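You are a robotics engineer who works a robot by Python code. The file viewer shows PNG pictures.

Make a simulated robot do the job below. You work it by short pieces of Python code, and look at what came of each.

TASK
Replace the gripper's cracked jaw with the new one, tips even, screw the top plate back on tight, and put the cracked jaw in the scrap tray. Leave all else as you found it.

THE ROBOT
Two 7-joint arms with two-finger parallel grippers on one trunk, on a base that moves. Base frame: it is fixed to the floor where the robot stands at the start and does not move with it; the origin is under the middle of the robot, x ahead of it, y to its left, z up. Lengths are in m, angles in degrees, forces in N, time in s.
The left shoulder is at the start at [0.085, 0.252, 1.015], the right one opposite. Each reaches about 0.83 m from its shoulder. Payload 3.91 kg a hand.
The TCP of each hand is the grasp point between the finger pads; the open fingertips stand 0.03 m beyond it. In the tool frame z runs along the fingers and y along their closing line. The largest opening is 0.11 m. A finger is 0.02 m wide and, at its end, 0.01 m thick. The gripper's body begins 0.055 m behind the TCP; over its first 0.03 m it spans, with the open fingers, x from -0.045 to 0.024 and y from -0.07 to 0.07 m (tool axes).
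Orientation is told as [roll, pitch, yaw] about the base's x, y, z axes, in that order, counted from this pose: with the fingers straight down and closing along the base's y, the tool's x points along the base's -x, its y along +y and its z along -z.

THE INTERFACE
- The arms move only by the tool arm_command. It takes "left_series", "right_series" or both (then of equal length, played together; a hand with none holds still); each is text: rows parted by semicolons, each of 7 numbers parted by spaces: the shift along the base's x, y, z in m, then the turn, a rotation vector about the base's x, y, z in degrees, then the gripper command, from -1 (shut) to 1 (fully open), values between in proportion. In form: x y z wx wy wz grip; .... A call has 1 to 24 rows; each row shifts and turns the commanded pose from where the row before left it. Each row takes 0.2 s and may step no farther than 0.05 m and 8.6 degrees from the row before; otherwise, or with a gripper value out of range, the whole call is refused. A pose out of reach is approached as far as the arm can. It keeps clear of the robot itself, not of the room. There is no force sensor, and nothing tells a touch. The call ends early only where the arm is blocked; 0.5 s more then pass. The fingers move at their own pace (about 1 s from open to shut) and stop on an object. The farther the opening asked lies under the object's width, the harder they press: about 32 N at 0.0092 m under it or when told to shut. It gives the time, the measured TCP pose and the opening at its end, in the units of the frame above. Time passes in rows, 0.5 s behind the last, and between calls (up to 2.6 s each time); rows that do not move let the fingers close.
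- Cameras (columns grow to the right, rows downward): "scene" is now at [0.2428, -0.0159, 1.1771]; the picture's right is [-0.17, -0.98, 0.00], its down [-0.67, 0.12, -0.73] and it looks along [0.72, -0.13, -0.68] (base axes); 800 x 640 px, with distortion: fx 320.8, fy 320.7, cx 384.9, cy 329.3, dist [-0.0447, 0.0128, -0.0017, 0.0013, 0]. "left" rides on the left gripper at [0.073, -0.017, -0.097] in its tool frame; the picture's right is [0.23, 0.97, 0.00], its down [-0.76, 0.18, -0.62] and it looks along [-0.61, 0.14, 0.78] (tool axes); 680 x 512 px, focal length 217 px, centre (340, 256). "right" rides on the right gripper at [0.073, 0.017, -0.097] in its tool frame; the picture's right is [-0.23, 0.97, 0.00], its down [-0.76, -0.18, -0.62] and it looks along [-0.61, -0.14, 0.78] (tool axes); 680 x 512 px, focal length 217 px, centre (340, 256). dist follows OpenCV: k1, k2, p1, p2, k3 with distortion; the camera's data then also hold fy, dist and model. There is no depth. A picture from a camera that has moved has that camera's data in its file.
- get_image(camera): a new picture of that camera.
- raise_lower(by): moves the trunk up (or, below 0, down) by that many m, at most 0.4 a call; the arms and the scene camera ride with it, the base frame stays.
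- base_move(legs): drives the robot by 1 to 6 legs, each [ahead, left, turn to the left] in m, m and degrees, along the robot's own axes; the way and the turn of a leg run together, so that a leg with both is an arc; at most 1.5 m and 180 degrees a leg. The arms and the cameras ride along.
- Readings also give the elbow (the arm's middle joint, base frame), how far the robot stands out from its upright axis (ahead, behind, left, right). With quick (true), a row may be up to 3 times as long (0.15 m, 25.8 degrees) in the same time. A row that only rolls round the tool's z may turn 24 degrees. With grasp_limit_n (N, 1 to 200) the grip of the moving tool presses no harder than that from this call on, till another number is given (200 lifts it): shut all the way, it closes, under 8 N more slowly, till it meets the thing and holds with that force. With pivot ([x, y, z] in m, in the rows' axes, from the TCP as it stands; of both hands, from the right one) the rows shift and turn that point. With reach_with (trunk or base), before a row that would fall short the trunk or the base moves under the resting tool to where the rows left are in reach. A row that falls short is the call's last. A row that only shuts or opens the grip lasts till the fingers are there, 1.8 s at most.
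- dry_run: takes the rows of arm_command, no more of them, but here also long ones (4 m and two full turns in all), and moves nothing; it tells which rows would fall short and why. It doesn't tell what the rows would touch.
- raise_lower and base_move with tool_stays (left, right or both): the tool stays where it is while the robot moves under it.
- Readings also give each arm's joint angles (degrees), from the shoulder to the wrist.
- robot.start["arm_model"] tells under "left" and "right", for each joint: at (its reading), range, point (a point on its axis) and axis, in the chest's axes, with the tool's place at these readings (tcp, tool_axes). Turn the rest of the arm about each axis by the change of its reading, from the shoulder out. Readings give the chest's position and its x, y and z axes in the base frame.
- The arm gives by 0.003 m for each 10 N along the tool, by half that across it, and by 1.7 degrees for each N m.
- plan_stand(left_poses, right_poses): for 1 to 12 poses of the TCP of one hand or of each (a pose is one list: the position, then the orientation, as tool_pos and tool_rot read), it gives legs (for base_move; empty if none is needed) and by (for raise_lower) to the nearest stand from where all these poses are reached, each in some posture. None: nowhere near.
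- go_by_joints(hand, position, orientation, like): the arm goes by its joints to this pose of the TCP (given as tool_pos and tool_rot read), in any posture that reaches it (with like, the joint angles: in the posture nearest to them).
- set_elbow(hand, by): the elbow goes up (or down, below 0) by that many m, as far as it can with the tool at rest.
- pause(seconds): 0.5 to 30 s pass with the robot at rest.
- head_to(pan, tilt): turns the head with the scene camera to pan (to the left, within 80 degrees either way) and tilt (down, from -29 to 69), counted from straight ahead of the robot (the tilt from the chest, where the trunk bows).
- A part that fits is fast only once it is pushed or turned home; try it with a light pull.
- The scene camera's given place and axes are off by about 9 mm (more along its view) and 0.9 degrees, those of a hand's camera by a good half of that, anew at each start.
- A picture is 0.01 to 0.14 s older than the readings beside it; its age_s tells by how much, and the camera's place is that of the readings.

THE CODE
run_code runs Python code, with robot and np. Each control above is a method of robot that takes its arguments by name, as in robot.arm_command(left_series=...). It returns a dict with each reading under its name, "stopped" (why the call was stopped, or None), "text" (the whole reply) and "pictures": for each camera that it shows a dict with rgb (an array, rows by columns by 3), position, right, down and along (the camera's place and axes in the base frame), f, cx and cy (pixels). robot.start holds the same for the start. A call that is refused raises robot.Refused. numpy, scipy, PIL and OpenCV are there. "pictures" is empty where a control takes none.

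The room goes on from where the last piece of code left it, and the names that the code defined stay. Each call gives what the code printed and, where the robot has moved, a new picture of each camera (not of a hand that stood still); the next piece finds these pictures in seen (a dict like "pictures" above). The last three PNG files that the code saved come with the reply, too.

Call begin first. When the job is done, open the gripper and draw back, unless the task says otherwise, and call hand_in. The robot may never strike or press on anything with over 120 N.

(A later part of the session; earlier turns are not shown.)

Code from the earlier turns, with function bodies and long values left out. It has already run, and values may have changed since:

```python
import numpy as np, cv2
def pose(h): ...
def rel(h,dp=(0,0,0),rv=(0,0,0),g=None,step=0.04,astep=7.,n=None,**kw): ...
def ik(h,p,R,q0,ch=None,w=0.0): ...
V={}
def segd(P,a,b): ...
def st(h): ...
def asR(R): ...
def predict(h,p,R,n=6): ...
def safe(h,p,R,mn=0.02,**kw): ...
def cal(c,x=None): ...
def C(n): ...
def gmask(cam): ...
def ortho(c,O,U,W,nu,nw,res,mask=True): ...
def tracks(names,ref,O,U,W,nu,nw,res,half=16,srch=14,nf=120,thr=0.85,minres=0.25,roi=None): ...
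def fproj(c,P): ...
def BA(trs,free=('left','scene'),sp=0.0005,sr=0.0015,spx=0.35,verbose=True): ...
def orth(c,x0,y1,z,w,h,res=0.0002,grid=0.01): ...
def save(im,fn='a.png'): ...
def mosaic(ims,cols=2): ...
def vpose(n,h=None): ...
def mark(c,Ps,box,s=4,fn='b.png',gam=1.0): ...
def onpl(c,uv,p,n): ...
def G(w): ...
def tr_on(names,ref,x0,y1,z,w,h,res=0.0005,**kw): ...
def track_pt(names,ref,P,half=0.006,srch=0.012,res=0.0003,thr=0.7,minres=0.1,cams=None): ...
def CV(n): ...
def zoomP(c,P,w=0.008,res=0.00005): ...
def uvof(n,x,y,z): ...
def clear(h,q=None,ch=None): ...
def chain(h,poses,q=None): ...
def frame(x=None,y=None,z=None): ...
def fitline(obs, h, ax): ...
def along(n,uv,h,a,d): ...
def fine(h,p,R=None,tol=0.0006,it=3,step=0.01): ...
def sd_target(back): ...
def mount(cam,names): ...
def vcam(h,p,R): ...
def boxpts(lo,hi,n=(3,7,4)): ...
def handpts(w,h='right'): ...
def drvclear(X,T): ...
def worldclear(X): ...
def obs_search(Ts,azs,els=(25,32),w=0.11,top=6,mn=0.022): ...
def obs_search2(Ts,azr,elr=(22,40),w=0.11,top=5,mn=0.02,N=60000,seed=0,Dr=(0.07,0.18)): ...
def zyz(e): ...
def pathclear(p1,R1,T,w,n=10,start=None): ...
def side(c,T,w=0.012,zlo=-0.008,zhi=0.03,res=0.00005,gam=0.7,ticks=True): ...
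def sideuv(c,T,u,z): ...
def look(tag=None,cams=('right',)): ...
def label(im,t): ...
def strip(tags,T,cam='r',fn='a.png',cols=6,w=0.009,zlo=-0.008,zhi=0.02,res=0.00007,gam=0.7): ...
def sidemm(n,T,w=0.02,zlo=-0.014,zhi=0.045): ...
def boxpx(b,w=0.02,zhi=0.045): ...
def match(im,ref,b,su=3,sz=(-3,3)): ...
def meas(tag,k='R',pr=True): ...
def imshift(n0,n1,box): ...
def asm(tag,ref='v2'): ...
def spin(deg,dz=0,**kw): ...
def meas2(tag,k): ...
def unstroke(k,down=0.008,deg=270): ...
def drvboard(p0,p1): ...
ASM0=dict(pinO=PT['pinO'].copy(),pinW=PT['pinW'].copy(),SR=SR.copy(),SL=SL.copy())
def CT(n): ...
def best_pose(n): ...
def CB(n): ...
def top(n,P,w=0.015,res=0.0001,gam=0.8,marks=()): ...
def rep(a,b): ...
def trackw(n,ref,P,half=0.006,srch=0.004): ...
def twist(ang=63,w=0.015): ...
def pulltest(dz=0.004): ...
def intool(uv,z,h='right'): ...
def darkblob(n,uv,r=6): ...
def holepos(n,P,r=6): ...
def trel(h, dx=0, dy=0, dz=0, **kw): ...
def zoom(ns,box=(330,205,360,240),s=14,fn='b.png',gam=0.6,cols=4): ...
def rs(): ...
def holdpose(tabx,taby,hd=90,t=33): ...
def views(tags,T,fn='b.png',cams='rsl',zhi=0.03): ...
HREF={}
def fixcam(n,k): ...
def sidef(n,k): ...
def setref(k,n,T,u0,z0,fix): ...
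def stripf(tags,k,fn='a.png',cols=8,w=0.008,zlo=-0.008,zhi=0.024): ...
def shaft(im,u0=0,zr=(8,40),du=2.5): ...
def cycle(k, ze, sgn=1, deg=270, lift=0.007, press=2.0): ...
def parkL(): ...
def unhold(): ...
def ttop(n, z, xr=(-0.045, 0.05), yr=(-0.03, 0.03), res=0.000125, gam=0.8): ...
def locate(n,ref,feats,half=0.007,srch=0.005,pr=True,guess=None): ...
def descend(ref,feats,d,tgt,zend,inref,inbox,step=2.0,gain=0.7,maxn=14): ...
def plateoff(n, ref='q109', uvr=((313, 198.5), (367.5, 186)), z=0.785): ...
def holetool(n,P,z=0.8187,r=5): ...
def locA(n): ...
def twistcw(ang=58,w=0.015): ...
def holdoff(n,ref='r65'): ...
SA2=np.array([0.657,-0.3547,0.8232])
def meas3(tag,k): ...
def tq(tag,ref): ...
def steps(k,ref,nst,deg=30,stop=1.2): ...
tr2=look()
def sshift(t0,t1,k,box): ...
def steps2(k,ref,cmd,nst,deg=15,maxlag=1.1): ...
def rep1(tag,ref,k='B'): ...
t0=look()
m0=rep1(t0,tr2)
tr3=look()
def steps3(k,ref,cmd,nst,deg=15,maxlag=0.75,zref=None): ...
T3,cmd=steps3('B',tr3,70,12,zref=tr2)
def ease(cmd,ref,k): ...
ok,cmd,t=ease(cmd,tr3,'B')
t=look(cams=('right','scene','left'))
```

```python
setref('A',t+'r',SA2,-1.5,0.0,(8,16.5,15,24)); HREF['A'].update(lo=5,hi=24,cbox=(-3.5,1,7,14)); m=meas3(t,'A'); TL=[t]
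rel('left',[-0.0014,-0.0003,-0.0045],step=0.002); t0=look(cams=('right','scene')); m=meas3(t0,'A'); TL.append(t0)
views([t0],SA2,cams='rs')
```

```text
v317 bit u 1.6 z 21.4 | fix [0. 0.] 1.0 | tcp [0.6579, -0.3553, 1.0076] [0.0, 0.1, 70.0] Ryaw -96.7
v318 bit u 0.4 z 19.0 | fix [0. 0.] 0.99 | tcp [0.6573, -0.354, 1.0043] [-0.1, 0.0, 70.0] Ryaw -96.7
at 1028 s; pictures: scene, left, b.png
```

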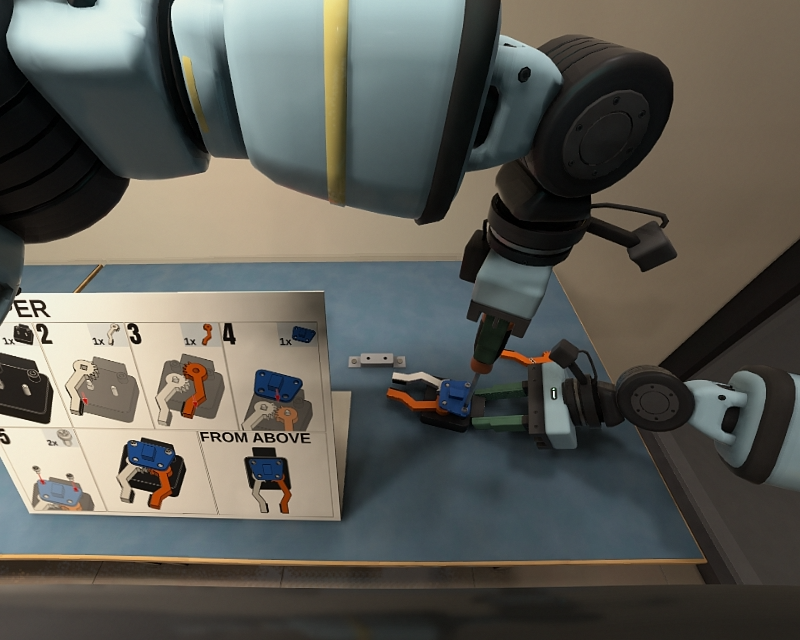

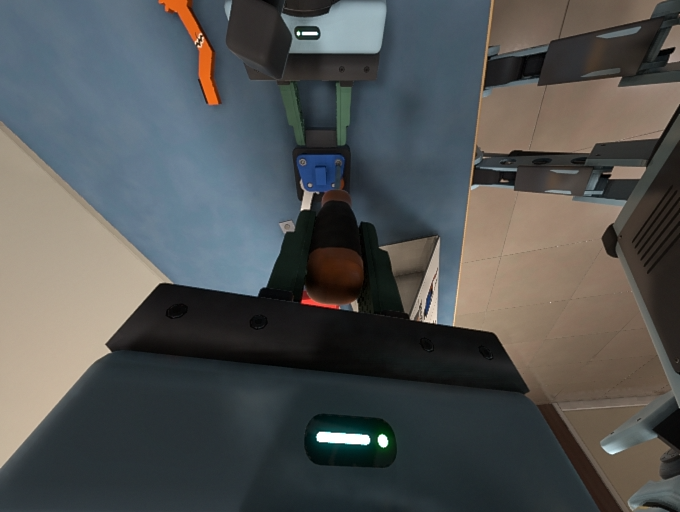

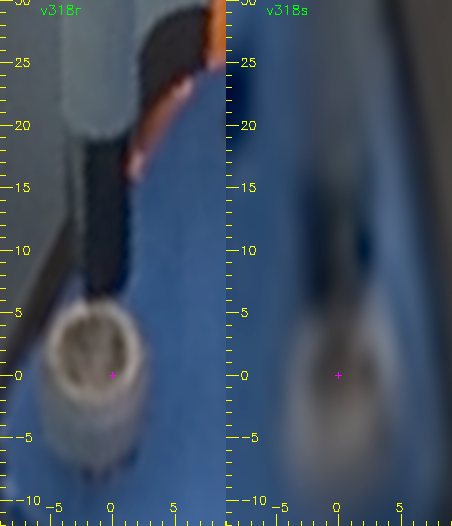

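```python
rel('left',[-0.0003,-0.0003,-0.005],step=0.002); t0=look(); m=meas3(t0,'A'); TL=[t0]
rel('left',[0,0,-(m['z']-11.7+1.5)/1000],step=0.002); t1=look(); m=meas3(t1,'A'); TL.append(t1)
if 10.5<m['z']<13.8 and abs(m['u'])<1.2:
    for i in range(2):
        spin(-45,dz=-0.0001); t2=look(); m=meas3(t2,'A'); TL.append(t2)
st('left'); print(predict('left',pose('left')[0],[0,0,-110])[0])
stripf(TL,'A')
```

```text
v319 bit u -0.8 z 12.8 | fix [0. 0.] 1.0 | tcp [0.6557, -0.354, 0.9978] [0.0, 0.0, 70.0] Ryaw -96.7
v320 bit u -0.8 z 12.6 | fix [0. 0.] 0.99 | tcp [0.6563, -0.355, 0.9984] [0.0, -0.2, 70.1] Ryaw -96.7
v321 bit u -1.1 z 11.6 | fix [ 0.1 -0.1] 0.91 | tcp [0.6557, -0.3559, 0.996] [0.1, -0.2, 25.1] Ryaw -96.7
v322 bit u -1.0 z 11.6 | fix [ 0.1 -0.1] 0.86 | tcp [0.6559, -0.3555, 0.9959] [0.1, -0.2, -20.0] Ryaw -96.7
left [0.6559, -0.3555, 0.9959] [0.1, -0.2, -20.0] 0.0289 q [135.9, -4.3, -90.6, 84.9, 105.5, -89.6, 60.6] elb [0.5775, -0.0585, 1.1811] {'up': 0.082, 'fore': 0.076, 'wr': 0.14, 'body': 0.101, 'fing': 0.112, 'cam': 0.158, 'tab': 0.284}
0.053
at 1033 s; pictures: scene, left, a.png
```

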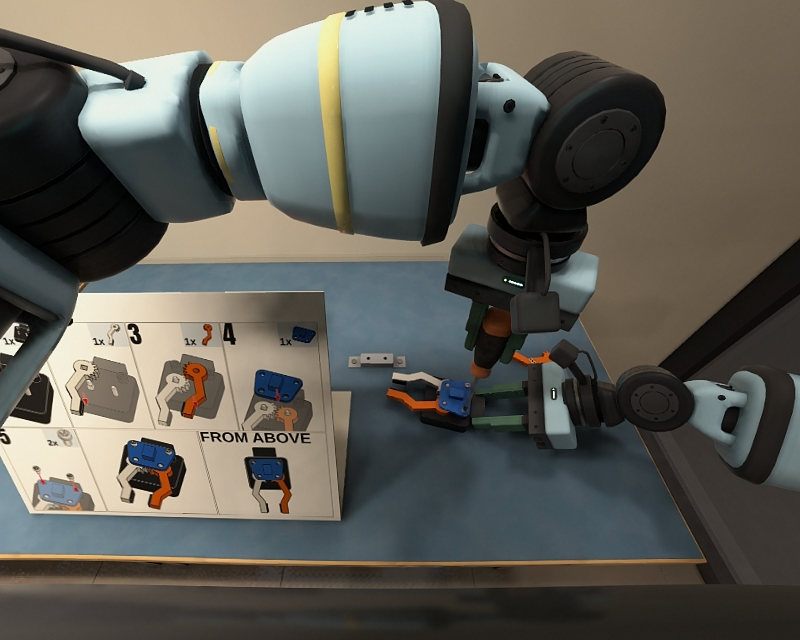

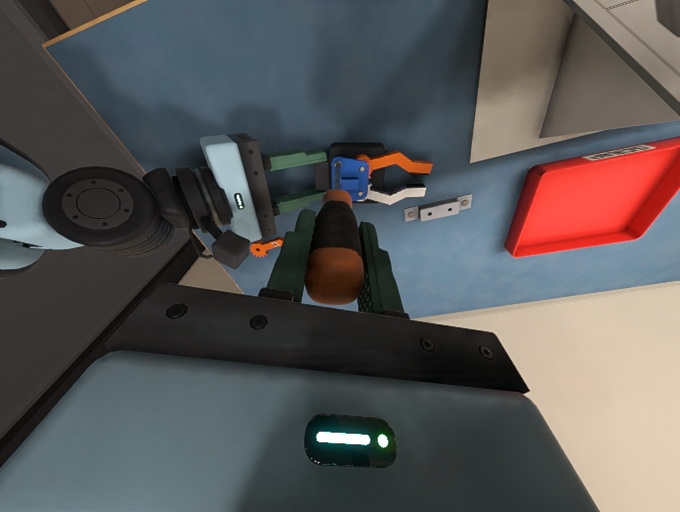

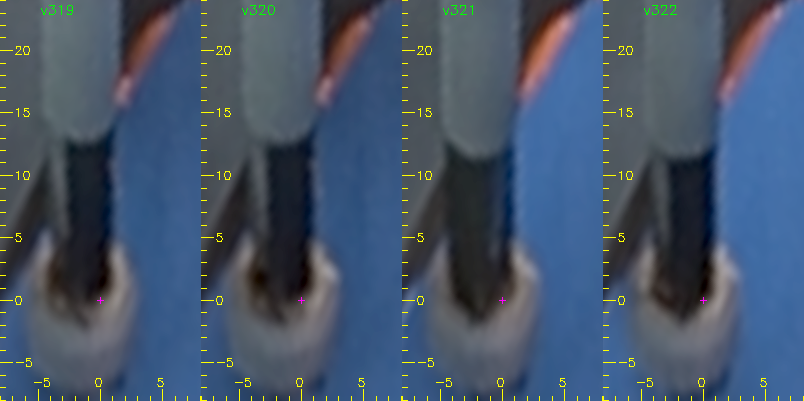

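```python
HREF['A']['u0']=-1.9
spin(-180,dz=-0.0006); t=look(); m=meas3(t,'A'); TL=[t]; ze=m['z']; st('left')
for i in range(2):
    z2,ts=cycle('A',ze,sgn=-1,lift=0.008); TL+=ts; st('left')
    if z2 is None or z2<9.6: break
    print('   stroke',sshift(TL[-4],TL[-1],'A',(-4,1,7,15)))
    ze=z2
stripf(TL,'A',fn='c.png')
```

```text
v323 bit u -0.6 z 11.2 | fix [0.1 0. ] 0.87 | tcp [0.6557, -0.3554, 0.9955] [-0.1, 0.1, 160.0] Ryaw -96.9
left [0.6557, -0.3554, 0.9955] [-0.1, 0.1, 160.0] 0.0289 q [128.4, -4.8, -81.9, 84.9, 97.2, -98.1, -117.7] elb [0.5851, -0.0554, 1.1409] {'up': 0.04, 'fore': 0.035, 'wr': 0.138, 'body': 0.094, 'fing': 0.11, 'cam': 0.183, 'tab': 0.282}
v324 bit u 0.0 z 19.7 | fix [0. 0.] 0.96 | tcp [0.6566, -0.3546, 1.0051] [0.3, -0.1, 70.2] Ryaw -96.8
v325 bit u -0.4 z 11.0 | fix [0.  0.1] 0.96 | tcp [0.6567, -0.356, 0.9968] [0.3, -0.1, 69.8] Ryaw -96.9
v326 bit u -0.6 z 10.4 | fix [0.  0.1] 0.84 | tcp [0.6561, -0.3555, 0.9951] [0.0, 0.0, 160.1] Ryaw -97.0
assembly moved
left [0.6561, -0.3555, 0.9951] [0.0, 0.0, 160.1] 0.0289 q [127.5, -4.8, -82.3, 84.7, 96.7, -97.7, -117.8] elb [0.5825, -0.0599, 1.1457] {'up': 0.042, 'fore': 0.037, 'wr': 0.139, 'body': 0.095, 'fing': 0.112, 'cam': 0.184, 'tab': 0.283}
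at 1055 s; pictures: scene, left, c.png
```

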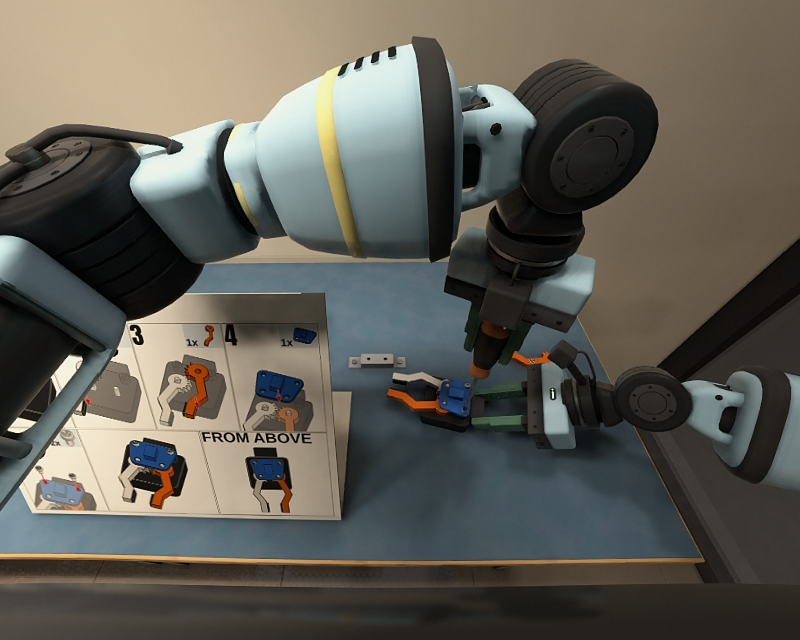

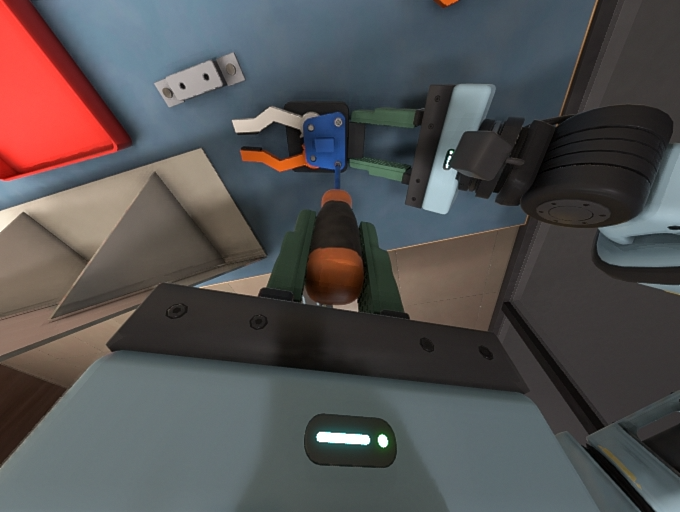

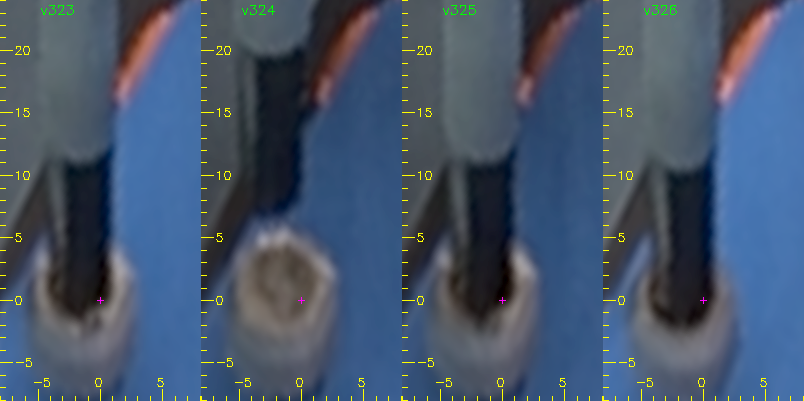

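```python
def rewind(k,ze,press,lift=0.009,deg=270):
    rel('left',[0,0,lift],step=0.002); t=look(); m=meas3(t,k); assert m['z']>ze+3.5,'bit not out'
    spin(deg); t0=look(); m0=meas3(t0,k)
    rel('left',[-np.clip(m0['u']+0.3,-1,1)*0.0005,0,-(np.clip(m0['z']-ze,3,9.5)+press)/1000],step=0.002); t1=look(); m1=meas3(t1,k)
    assert -0.8<m1['z']-ze<1.6,'not seated'
    return t1,m1
ta,m=rewind('A',10.4,2.0); spin(-270,dz=-0.0006); t=look(); m=meas3(t,'A'); ze=m['z']
trA,m=rewind('A',ze,3.0); HREF['A']['cbox']=(-4,1,6,13)
T4,cmd=steps3('A',trA,70,8,deg=30,maxlag=0.6)
stripf([trA]+T4,'A',fn='c.png',cols=9,zhi=0.016,w=0.007)
```

```text
v327 bit u -0.4 z 16.2 | fix [0.  0.1] 0.82 | tcp [0.6556, -0.3559, 1.0042] [0.2, 0.1, 160.3] Ryaw -96.9
v328 bit u 0.3 z 18.5 | fix [0.  0.1] 0.95 | tcp [0.6565, -0.3546, 1.0042] [0.2, -0.2, 70.3] Ryaw -96.7
v329 bit u -0.5 z 10.4 | fix [0.  0.1] 0.96 | tcp [0.656, -0.3557, 0.9982] [-0.1, -0.5, 70.0] Ryaw -96.7
v330 bit u -0.6 z 9.7 | fix [0.  0.1] 0.83 | tcp [0.6551, -0.3558, 0.9964] [0.0, 0.0, 159.9] Ryaw -96.8
v331 bit u -1.1 z 17.1 | fix [0.  0.1] 0.85 | tcp [0.6547, -0.3556, 1.0029] [0.1, -0.1, 160.0] Ryaw -96.7
v332 bit u -1.4 z 17.3 | fix [0.  0.1] 0.95 | tcp [0.6543, -0.355, 1.0027] [0.3, -0.1, 69.9] Ryaw -96.8
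v333 bit u -0.4 z 9.7 | fix [0.  0.1] 0.95 | tcp [0.656, -0.3549, 0.9965] [0.2, 0.0, 69.9] Ryaw -96.6
v334 cmd 40 lag 0.1 Ryaw 0.0 collar [-1.27 -0.11] holder [-0.07 -0.05] jaw [0.01 0.07] [0.6552, -0.3558, 0.9952] [-0.1, -0.4]
v335 cmd 10 lag 0.3 Ryaw 0.0 collar [ 0.05 -0.1 ] holder [-0.17 -0.13] jaw [-0.    0.03] [0.6565, -0.3565, 0.9945] [0.2, -0.2]
v336 cmd -20 lag 0.2 Ryaw -0.1 collar [-0.17 -0.26] holder [-0.95 -0.1 ] jaw [-0.06 -0.28] [0.6565, -0.3566, 0.9945] [0.2, -0.2]
v337 cmd -50 lag -0.1 Ryaw 0.0 collar [-1.09 -0.37] holder [-0.91 -0.41] jaw [-0.19 -0.38] [0.6565, -0.3562, 0.9944] [0.1, -0.3]
v338 cmd -80 lag 0.1 Ryaw 0.0 collar [-0.01 -0.38] holder [-0.56 -0.31] jaw [-0.17 -0.32] [0.655, -0.356, 0.9959] [0.5, -0.1]
v339 cmd -110 lag 0.0 Ryaw 0.0 collar [-0.17 -0.44] holder [-0.65 -0.3 ] jaw [-0.16 -0.36] [0.6548, -0.3553, 0.9953] [0.5, -0.1]
v340 cmd -140 lag -0.2 Ryaw 0.0 collar [-1.11 -0.64] holder [-0.6 -0.3] jaw [-0.13 -0.27] [0.6561, -0.3552, 0.9953] [-0.1, 0.1]
v341 cmd -170 lag 0.0 Ryaw 0.0 collar [-0.04 -0.47] holder [-0.54 -0.29] jaw [-0.37 -0.33] [0.6556, -0.3548, 0.9952] [0.0, 0.1]
at 1091 s; pictures: scene, left, c.png
```

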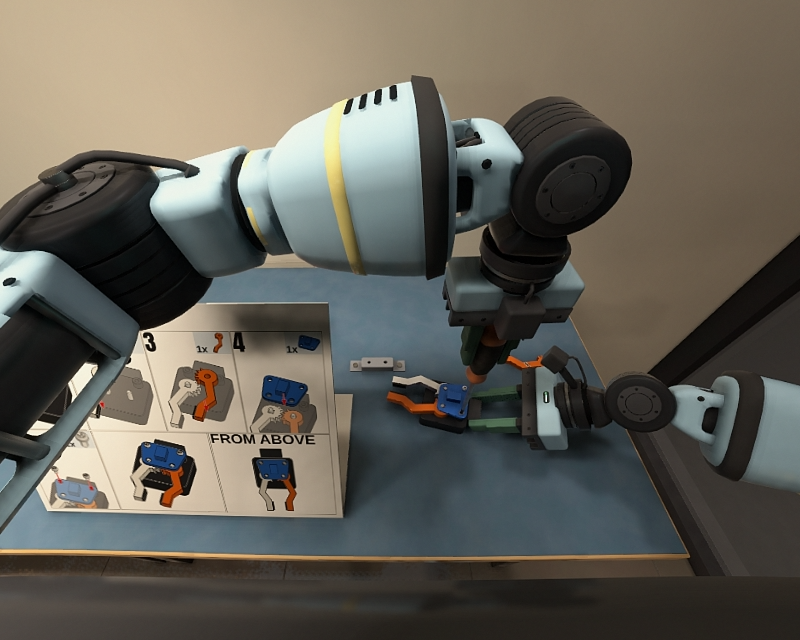

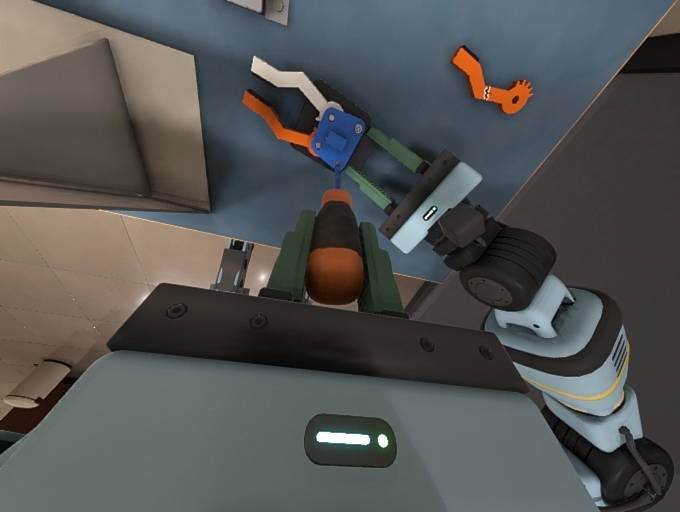

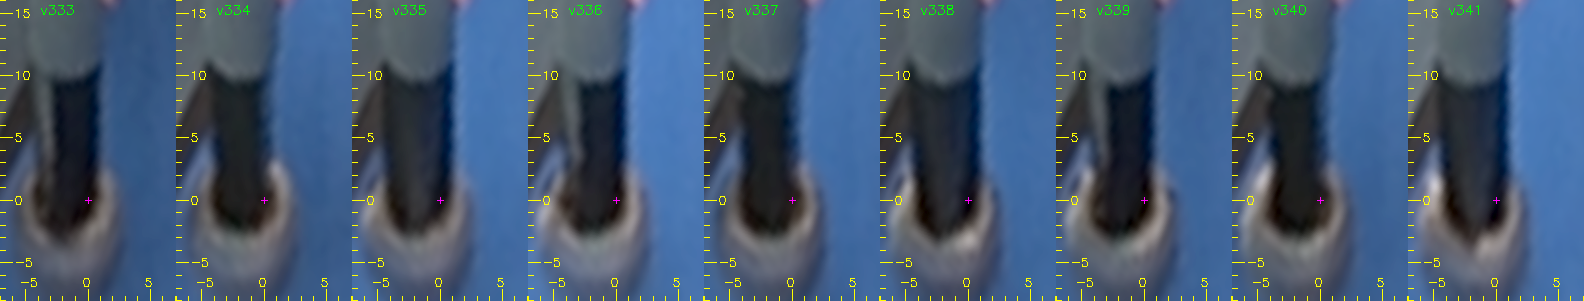

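```python
T5,cmd=steps3('A',trA,cmd,1,deg=30,maxlag=0.6); m=meas3(T5[-1],'A'); ze=m['z']; st('left')
trA2,m=rewind('A',ze,3.0)
T6,cmd=steps3('A',trA2,70,16,deg=15,maxlag=0.75)
stripf([trA2]+T6,'A',fn='c.png',cols=9,zhi=0.016,w=0.007)
```

```text
v342 cmd -200 lag 0.2 Ryaw -0.1 collar [-0.17 -0.63] holder [-0.81 -0.33] jaw [-0.19 -0.33] [0.656, -0.3553, 0.9952] [-0.3, 0.0]
v342 bit u -0.6 z 9.1 | fix [0.  0.1] 0.84 | tcp [0.656, -0.3553, 0.9952] [-0.3, 0.0, 160.2] Ryaw -96.7
left [0.656, -0.3553, 0.9952] [-0.3, 0.0, 160.2] 0.0289 q [124.0, -5.0, -82.7, 84.7, 94.4, -97.5, -118.0] elb [0.5875, -0.0594, 1.1428] {'up': 0.045, 'fore': 0.04, 'wr': 0.139, 'body': 0.095, 'fing': 0.112, 'cam': 0.184, 'tab': 0.281}
v343 bit u -0.5 z 14.2 | fix [0.  0.1] 0.81 | tcp [0.6565, -0.3549, 1.0016] [0.0, 0.0, 160.0] Ryaw -96.8
v344 bit u -0.1 z 15.8 | fix [-0.1  0.1] 0.94 | tcp [0.6543, -0.3555, 1.0016] [0.2, 0.0, 70.1] Ryaw -96.8
v345 bit u -0.5 z 9.0 | fix [-0.1  0.2] 0.93 | tcp [0.6563, -0.3553, 0.9945] [-0.2, -0.3, 69.9] Ryaw -96.7
v346 cmd 55 lag 0.1 Ryaw 0.0 collar [-0.34 -0.08] holder [-0.12 -0.03] jaw [-0.02  0.1 ] [0.6567, -0.3554, 0.9945] [0.0, -0.2]
v347 cmd 40 lag 0.3 Ryaw -0.1 collar [-0.88 -0.14] holder [-0.29 -0.15] jaw [-0.03  0.03] [0.6565, -0.3545, 0.9958] [0.1, 0.0]
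v348 cmd 25 lag 0.1 Ryaw -0.1 collar [-0.11  0.  ] holder [-0.4  -0.13] jaw [-0.06  0.03] [0.6561, -0.3548, 0.9958] [0.1, -0.2]
v349 cmd 10 lag 0.2 Ryaw -0.1 collar [ 0.13 -0.  ] holder [-0.44 -0.19] jaw [-0.09 -0.02] [0.6569, -0.3547, 0.9957] [0.1, 0.2]
v350 cmd -5 lag 0.3 Ryaw -0.3 collar [ 0.09 -0.12] holder [-0.54 -0.23] jaw [-0.07 -0.14] [0.6559, -0.3567, 0.9951] [0.2, -0.2]
v351 cmd -20 lag 0.4 Ryaw -0.3 collar [-0.04 -0.09] holder [-0.62 -0.21] jaw [-0.07 -0.09] [0.6562, -0.3567, 0.9951] [0.3, -0.1]
v352 cmd -35 lag 0.4 Ryaw -0.3 collar [-0.46 -0.09] holder [-0.75 -0.31] jaw [-0.09 -0.16] [0.6552, -0.3558, 0.9948] [0.2, -0.4]
v353 cmd -50 lag 0.1 Ryaw -0.3 collar [-1.   -0.24] holder [-0.84 -0.17] jaw [-0.07  0.03] [0.656, -0.3565, 0.9956] [0.1, -0.2]
v354 cmd -65 lag 0.6 Ryaw -0.4 collar [-0.18 -0.13] holder [-0.95 -0.22] jaw [-0.07  0.01] [0.6563, -0.3564, 0.9956] [0.3, 0.1]
v355 cmd -80 lag 0.5 Ryaw -0.4 collar [ 0.11 -0.07] holder [-1.05 -0.24] jaw [-0.09 -0.14] [0.6563, -0.3552, 0.9946] [0.1, 0.0]
v356 cmd -95 lag 0.7 Ryaw -0.5 collar [ 0.19 -0.11] holder [-1.17 -0.19] jaw [-0.08 -0.04] [0.6563, -0.3552, 0.9946] [-0.1, -0.2]
v357 cmd -110 lag 0.6 Ryaw -0.5 collar [ 0.02 -0.1 ] holder [-1.49 -0.2 ] jaw [-0.1  -0.14] [0.6563, -0.3552, 0.9946] [0.0, -0.1]
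v358 cmd -125 lag 0.6 Ryaw -0.5 collar [-0.34 -0.16] holder [-1.58 -0.19] jaw [-0.11 -0.07] [0.6561, -0.3551, 0.9946] [0.1, 0.0]
v359 cmd -140 lag 0.7 Ryaw -0.5 collar [-0.95 -0.18] holder [-1.73 -0.2 ] jaw [-0.03 -0.04] [0.656, -0.3549, 0.9946] [0.2, 0.0]
v360 cmd -155 lag 1.0 Ryaw -0.6 collar [-1.54  0.  ] holder [-1.97 -0.22] jaw [-0.07  0.05] [0.6562, -0.3553, 0.9955] [0.3, 0.1]
resistance
at 1114 s; pictures: scene, left, c.png
```

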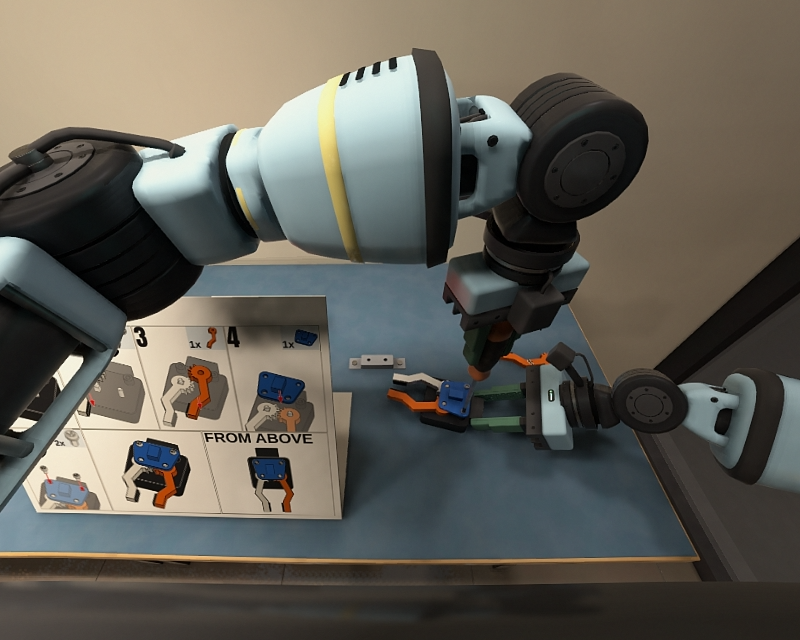

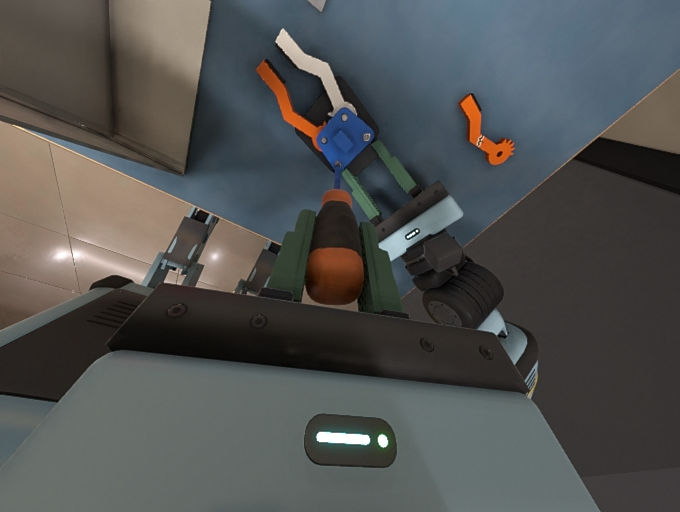

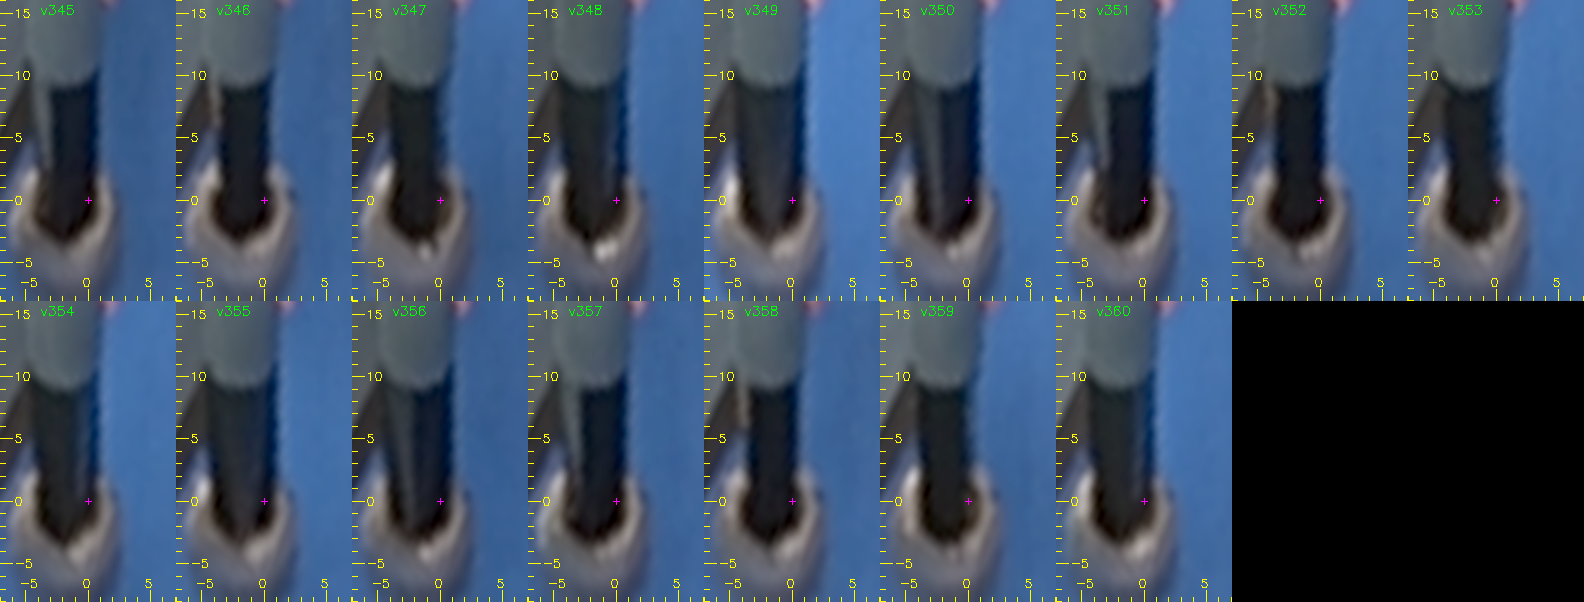

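```python
for i in range(8):
    spin(-5); cmd-=5; t=look(); rd=V[t+'r']['rd']; lag=(rd['left_tool_rot'][2]-cmd+180)%360-180
    h=imshift(trA2+'r',t+'r',(348,32,416,102)); b=imshift(trA2+'r',t+'r',(283,76,320,135))
    print(t,cmd,'lag %.1f'%lag,rd['right_tool_rot'],h,b,sshift(trA2,t,'A',(-4,1,6,13)))
    if lag>1.3 or np.abs(h).max()>3.5 or np.abs(b).max()>1.5: break
ok,cmd,t=ease(cmd,trA2,'A')
```

```text
v361 -160 lag 0.8 [0.1, 56.7, -97.3] [-2.1  -0.22] [-0.17  0.03] [-0.01 -0.  ]
v362 -165 lag 0.8 [0.1, 56.7, -97.3] [-2.18 -0.26] [-0.24  0.03] [0.01 0.02]
v363 -170 lag 0.7 [0.1, 56.6, -97.4] [-2.29 -0.25] [-0.26 -0.13] [0.08 0.  ]
v364 -175 lag 0.9 [0.1, 56.6, -97.4] [-2.38 -0.25] [-0.24 -0.17] [0.08 0.05]
v365 -180 lag 2.6 [0.0, 56.9, -98.3] [-5.99  0.49] [1.38 0.1 ] [0.31 0.17]
v366 -178 lag 1.2 [-0.1, 56.9, -98.0] [-4.49  0.66]
v367 -176 lag 0.1 [-0.1, 56.8, -97.5] [-2.76  0.94]
v368 bit u -0.8 z 9.7 | fix [ 0.6 -0.4] 0.78 | tcp [0.6567, -0.3552, 0.9955] [-0.1, -0.1, -175.9] Ryaw -97.3
     raw z 9.3 holder [-1.07  0.65] [-0.2, 56.7, -97.3]
v369 bit u -0.9 z 9.7 | fix [ 0.6 -0.4] 0.78 | tcp [0.6561, -0.3558, 0.9955] [-0.1, 0.0, -175.8] Ryaw -97.4
     raw z 9.3 holder [-0.86  1.21] [-0.4, 56.7, -97.4]
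v370 bit u -0.9 z 9.7 | fix [ 0.6 -0.3] 0.81 | tcp [0.6564, -0.3549, 0.9977] [-0.2, -0.1, -175.9] Ryaw -97.6
     raw z 9.4 holder [-1.02  4.38] [-0.6, 57.2, -97.6]
sticks
at 1120 s; pictures: scene, left
```

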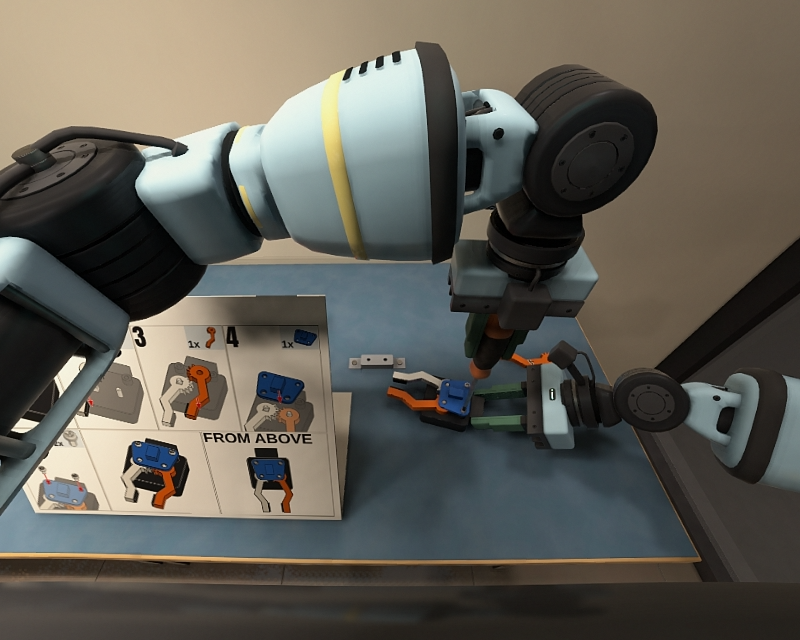

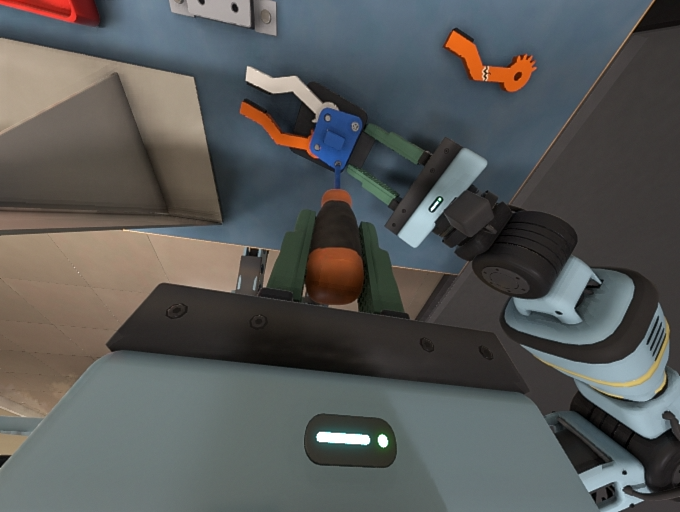

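```python
rel('left',[0,0,-0.005],step=0.002); spin(1.2); cmd+=1.2; t=look(); m=rep1(t,trA2,'A')
for j in range(3):
    stuck=False
    for dz in (0.003,0.002,0.003):
        rel('left',[0,0,dz],step=0.002); t=look(); m=rep1(t,trA2,'A'); h=imshift(trA2+'r',t+'r',(348,32,416,102))
        if m['z']<10.5 and h[1]>1.8:
            stuck=True; break
    if not stuck: break
    print('sticks'); spin(1.0); cmd+=1; t=look(); m=rep1(t,trA2,'A')
    if m['z']>11: break
    rel('left',[0,0,-0.005],step=0.002)
print(cmd)
```

```text
v371 bit u -0.7 z 9.7 | fix [ 0.5 -0.3] 0.82 | tcp [0.6553, -0.3542, 0.9955] [0.1, 0.1, -174.8] Ryaw -97.1
     raw z 9.4 holder [-0.23  0.65] [-0.2, 56.9, -97.1]
v372 bit u -0.7 z 10.9 | fix [ 0.5 -0.3] 0.8 | tcp [0.6565, -0.3554, 0.9993] [0.5, -0.2, -175.0] Ryaw -97.0
     raw z 10.6 holder [0.61 0.81] [-0.2, 56.9, -97.0]
v373 bit u -1.2 z 12.4 | fix [ 0.5 -0.3] 0.83 | tcp [0.6551, -0.3557, 0.9992] [0.5, -0.2, -175.0] Ryaw -97.0
     raw z 12.1 holder [0.65 0.89] [-0.2, 56.9, -97.0]
v374 bit u -0.2 z 16.5 | fix [ 0.5 -0.3] 0.81 | tcp [0.6558, -0.3556, 1.0032] [0.5, -0.2, -175.0] Ryaw -97.0
     raw z 16.2 holder [0.63 0.91] [-0.2, 56.9, -97.0]
-174.8
at 1124 s; pictures: scene, left
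```

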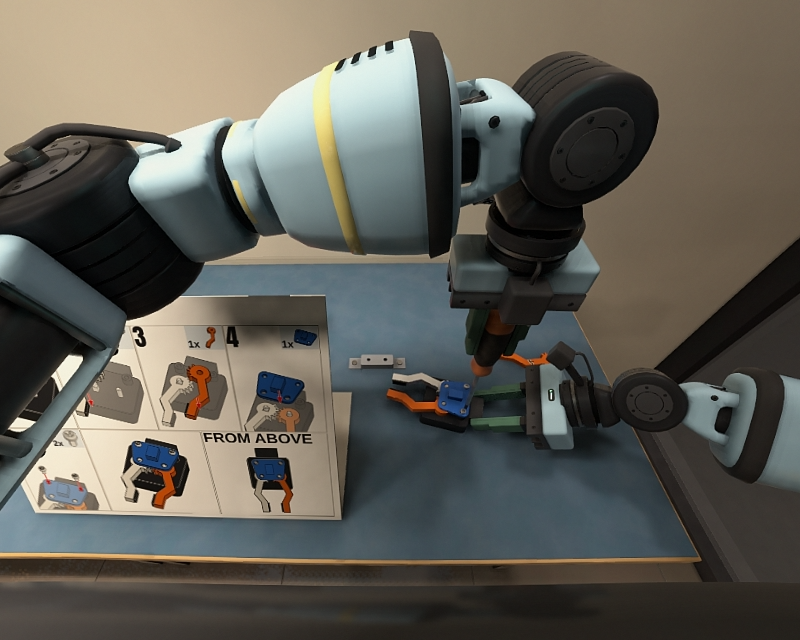

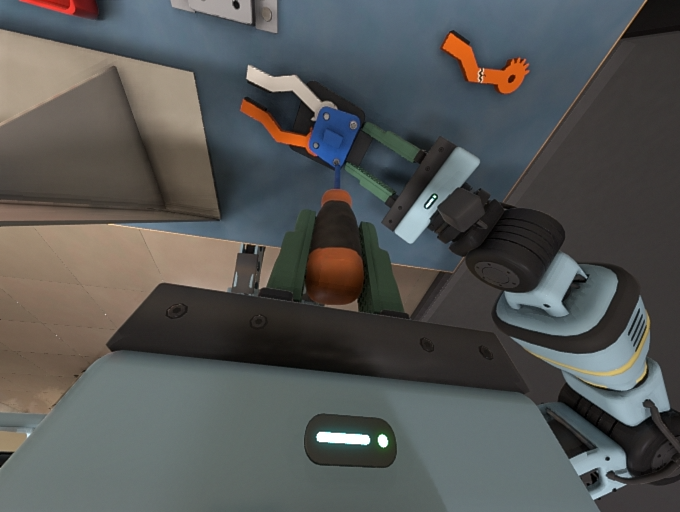

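```python
rel('left',[0,0,0.055],step=0.01); spin(154.8); st('left')
tt=look(); parkL()
unhold()
assert safe('right',[0.69,-0.40,0.92],[0,0,8],step=0.02)
assert safe('right',[0.678,-0.29,0.872],[0,0,83],step=0.02,g=G(0.09)); rel('right',n=3); n=rs(); TV3=n
save(top(n,[0.68,-0.315,0.812],w=0.085,res=0.00017),'a.png')
save(mosaic([label(side(fixcam(k,'B'),HREF['B']['T']+[-0.022,0,0],w=0.036,zlo=-0.03,zhi=0.02,res=0.00009,gam=0.6),k) for k in ['r66',tt+'r']],2),'c.png')
```

```text
left [0.6565, -0.3562, 1.0582] [0.2, 0.0, -19.8] 0.0288 q [147.9, -5.2, -92.8, 79.4, 117.4, -90.2, 55.9] elb [0.5564, -0.0644, 1.2338] {'up': 0.138, 'fore': 0.133, 'wr': 0.168, 'body': 0.123, 'fing': 0.112, 'cam': 0.184, 'tab': 0.344}
left [0.7196, -0.0006, 1.1199] [0.0, 0.0, -20.1] 0.0288 q [149.1, 37.7, -94.4, 83.7, 111.3, -105.1, 19.6] elb [0.4777, 0.1661, 1.2159] {'up': 0.146, 'fore': 0.137, 'wr': 0.163, 'body': 0.138, 'fing': 0.076, 'cam': 0.149, 'tab': 0.364}
right [0.6656, -0.4531, 0.9089] [-0.1, 56.7, -96.8] 0.0574 q [97.9, 79.3, -79.8, 128.7, 117.2, -35.2, 132.8] elb [0.4591, -0.8514, 1.0555] {'up': 0.399, 'fore': 0.36, 'wr': 0.313, 'body': 0.287, 'fing': 0.226, 'cam': 0.29, 'tab': 0.165}
q376 [ 0.6779 -0.2908  0.8722] [0.4, -0.1, 83.1] 0.0894
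at 1143 s; pictures: scene, right, left, a.png, c.png
```

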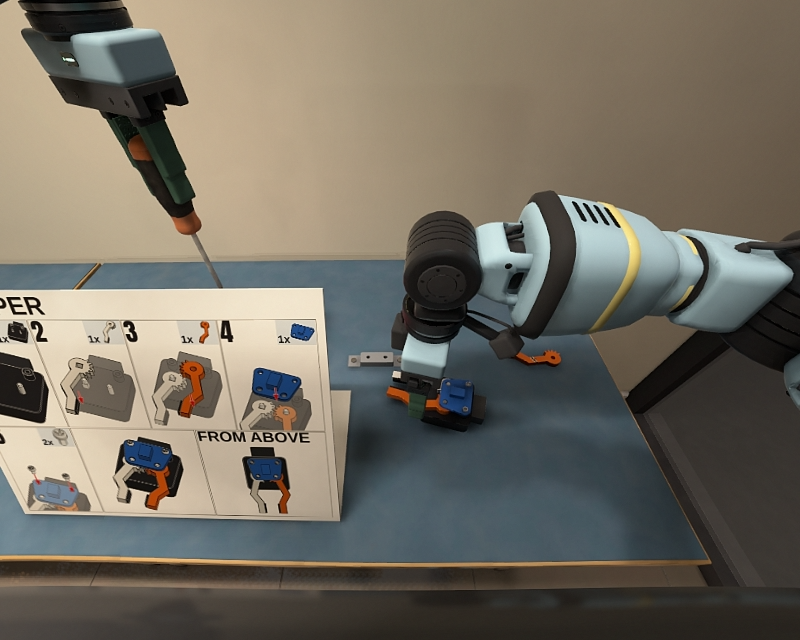

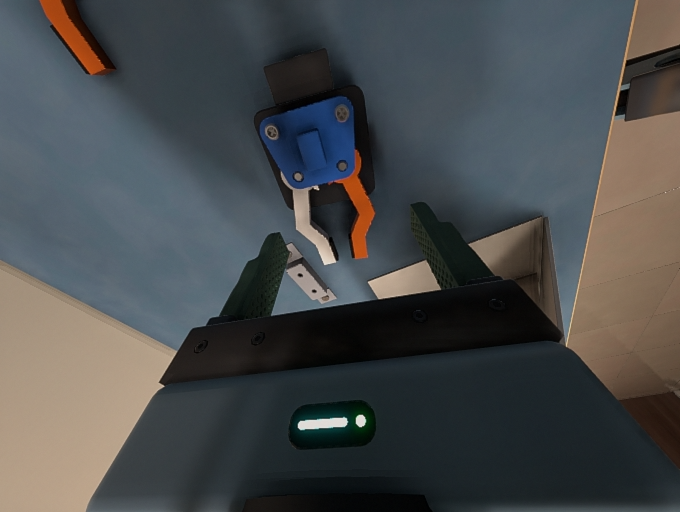

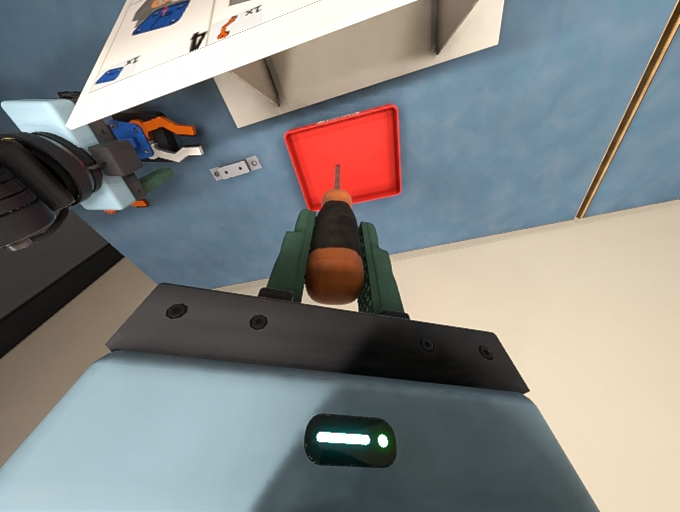

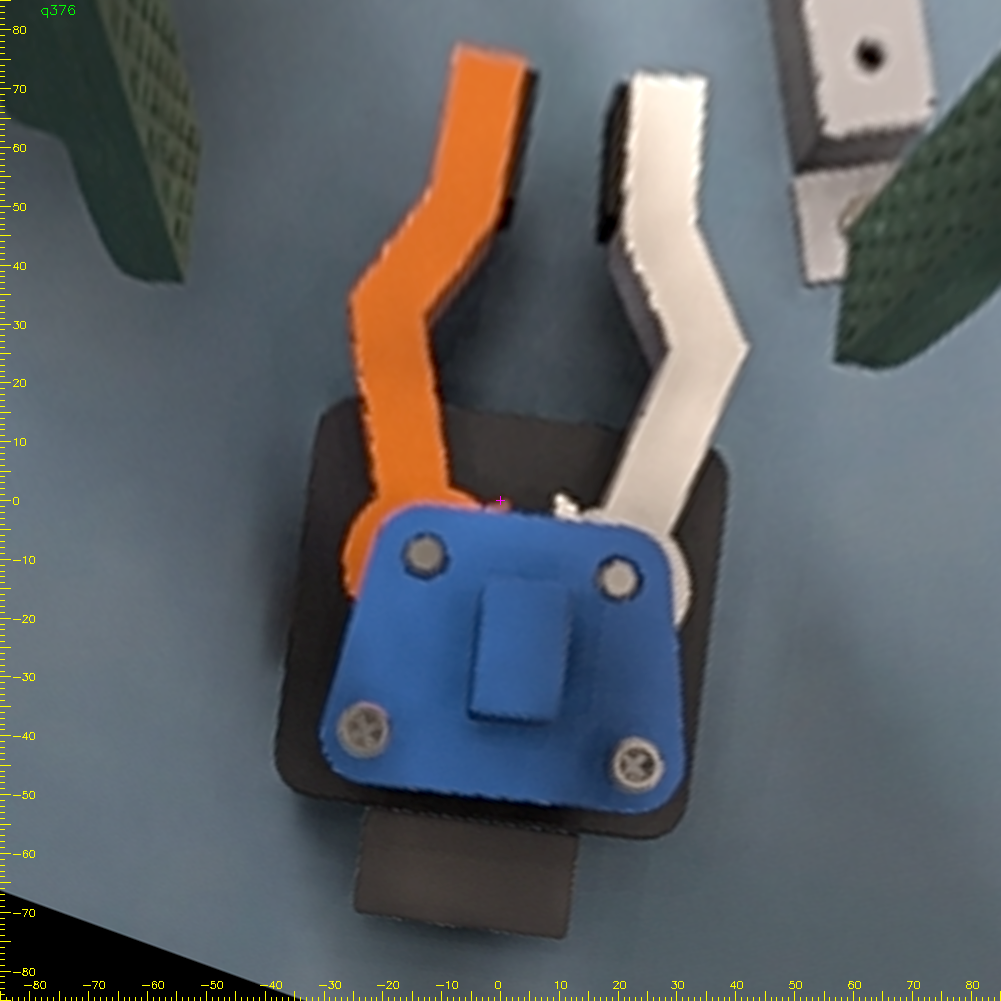

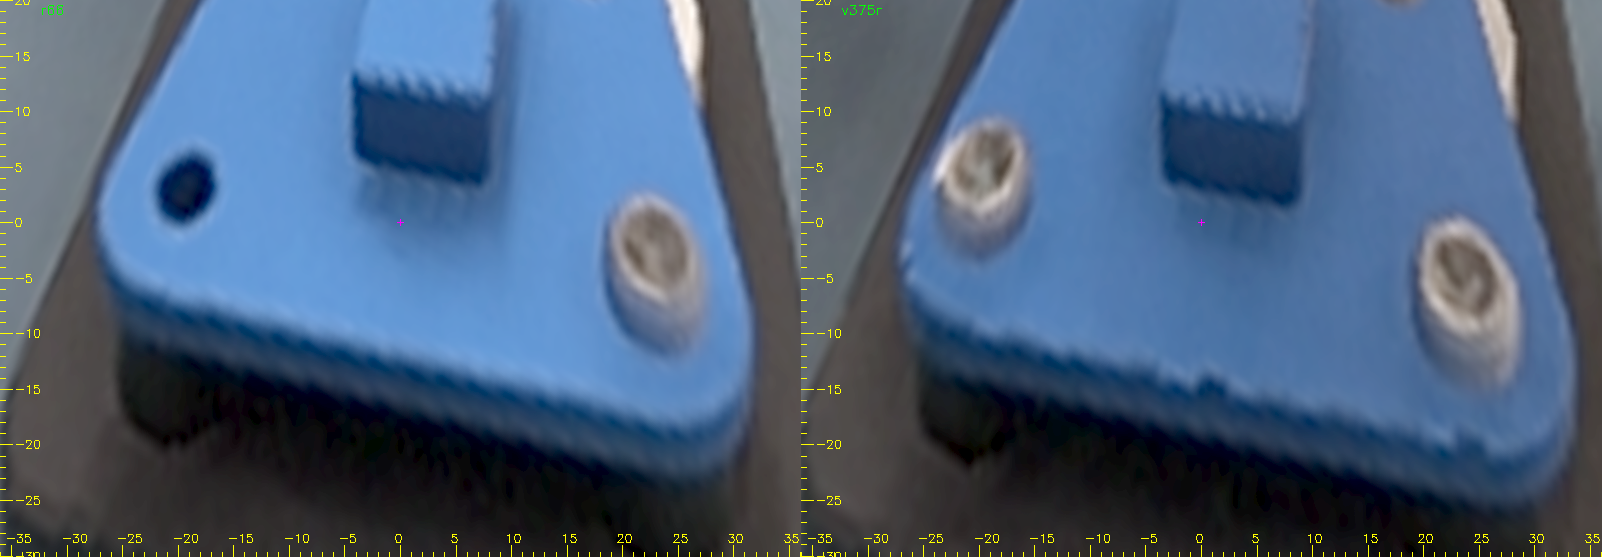

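```python
print(ASM0)
assert safe('right',[0.6808,-0.3345,0.877],[0,0,82.9],step=0.02,g=G(0.095)); rel('right',n=2); n=rs()
zoom(['r37',n],(270,140,420,300),5,gam=0.6,cols=2)
print(imshift('r37',n,(300,150,385,235)))
for yw in (120,160,190,210.4):
    q,e=ik('right',np.array([0.6435,-0.2897,0.8155]) if yw>200 else np.array([0.67,-0.325,0.822]),[0,0,yw],[116,30,-88,112,86,-90,90-yw],w=0.02); print(yw,q.round(0),round(e,2),{k:float(v) for k,v in clear('right',q).items()})
```

```text
{'pinO': array([ 0.64550404, -0.30687822,  0.81785728]), 'pinW': array([ 0.62933263, -0.27956084,  0.81816621]), 'SR': array([ 0.6744, -0.2972,  0.824 ]), 'SL': array([ 0.6522, -0.2589,  0.824 ])}
q377 [ 0.6806 -0.3339  0.8769] [-0.2, -0.2, 83.2] 0.0954
[-1.92 -0.79]
120 [111.  28. -92. 111.  80. -87. -29.] 0.0 {'up': 0.365, 'fore': 0.081, 'wr': 0.101, 'body': 0.114, 'fing': 0.162, 'cam': 0.207, 'tab': 0.108}
160 [111.  28. -92. 111.  80. -87. -69.] 0.0 {'up': 0.365, 'fore': 0.081, 'wr': 0.101, 'body': 0.081, 'fing': 0.136, 'cam': 0.2, 'tab': 0.108}
190 [111.  28. -92. 111.  80. -87. -99.] 0.0 {'up': 0.365, 'fore': 0.081, 'wr': 0.101, 'body': 0.079, 'fing': 0.11, 'cam': 0.179, 'tab': 0.108}
210.4 [ 110.   22.  -93.  111.   79.  -87. -113.] 0.0 {'up': 0.342, 'fore': 0.04, 'wr': 0.06, 'body': 0.046, 'fing': 0.064, 'cam': 0.121, 'tab': 0.102}
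at 1145 s; pictures: scene, right, b.png
```

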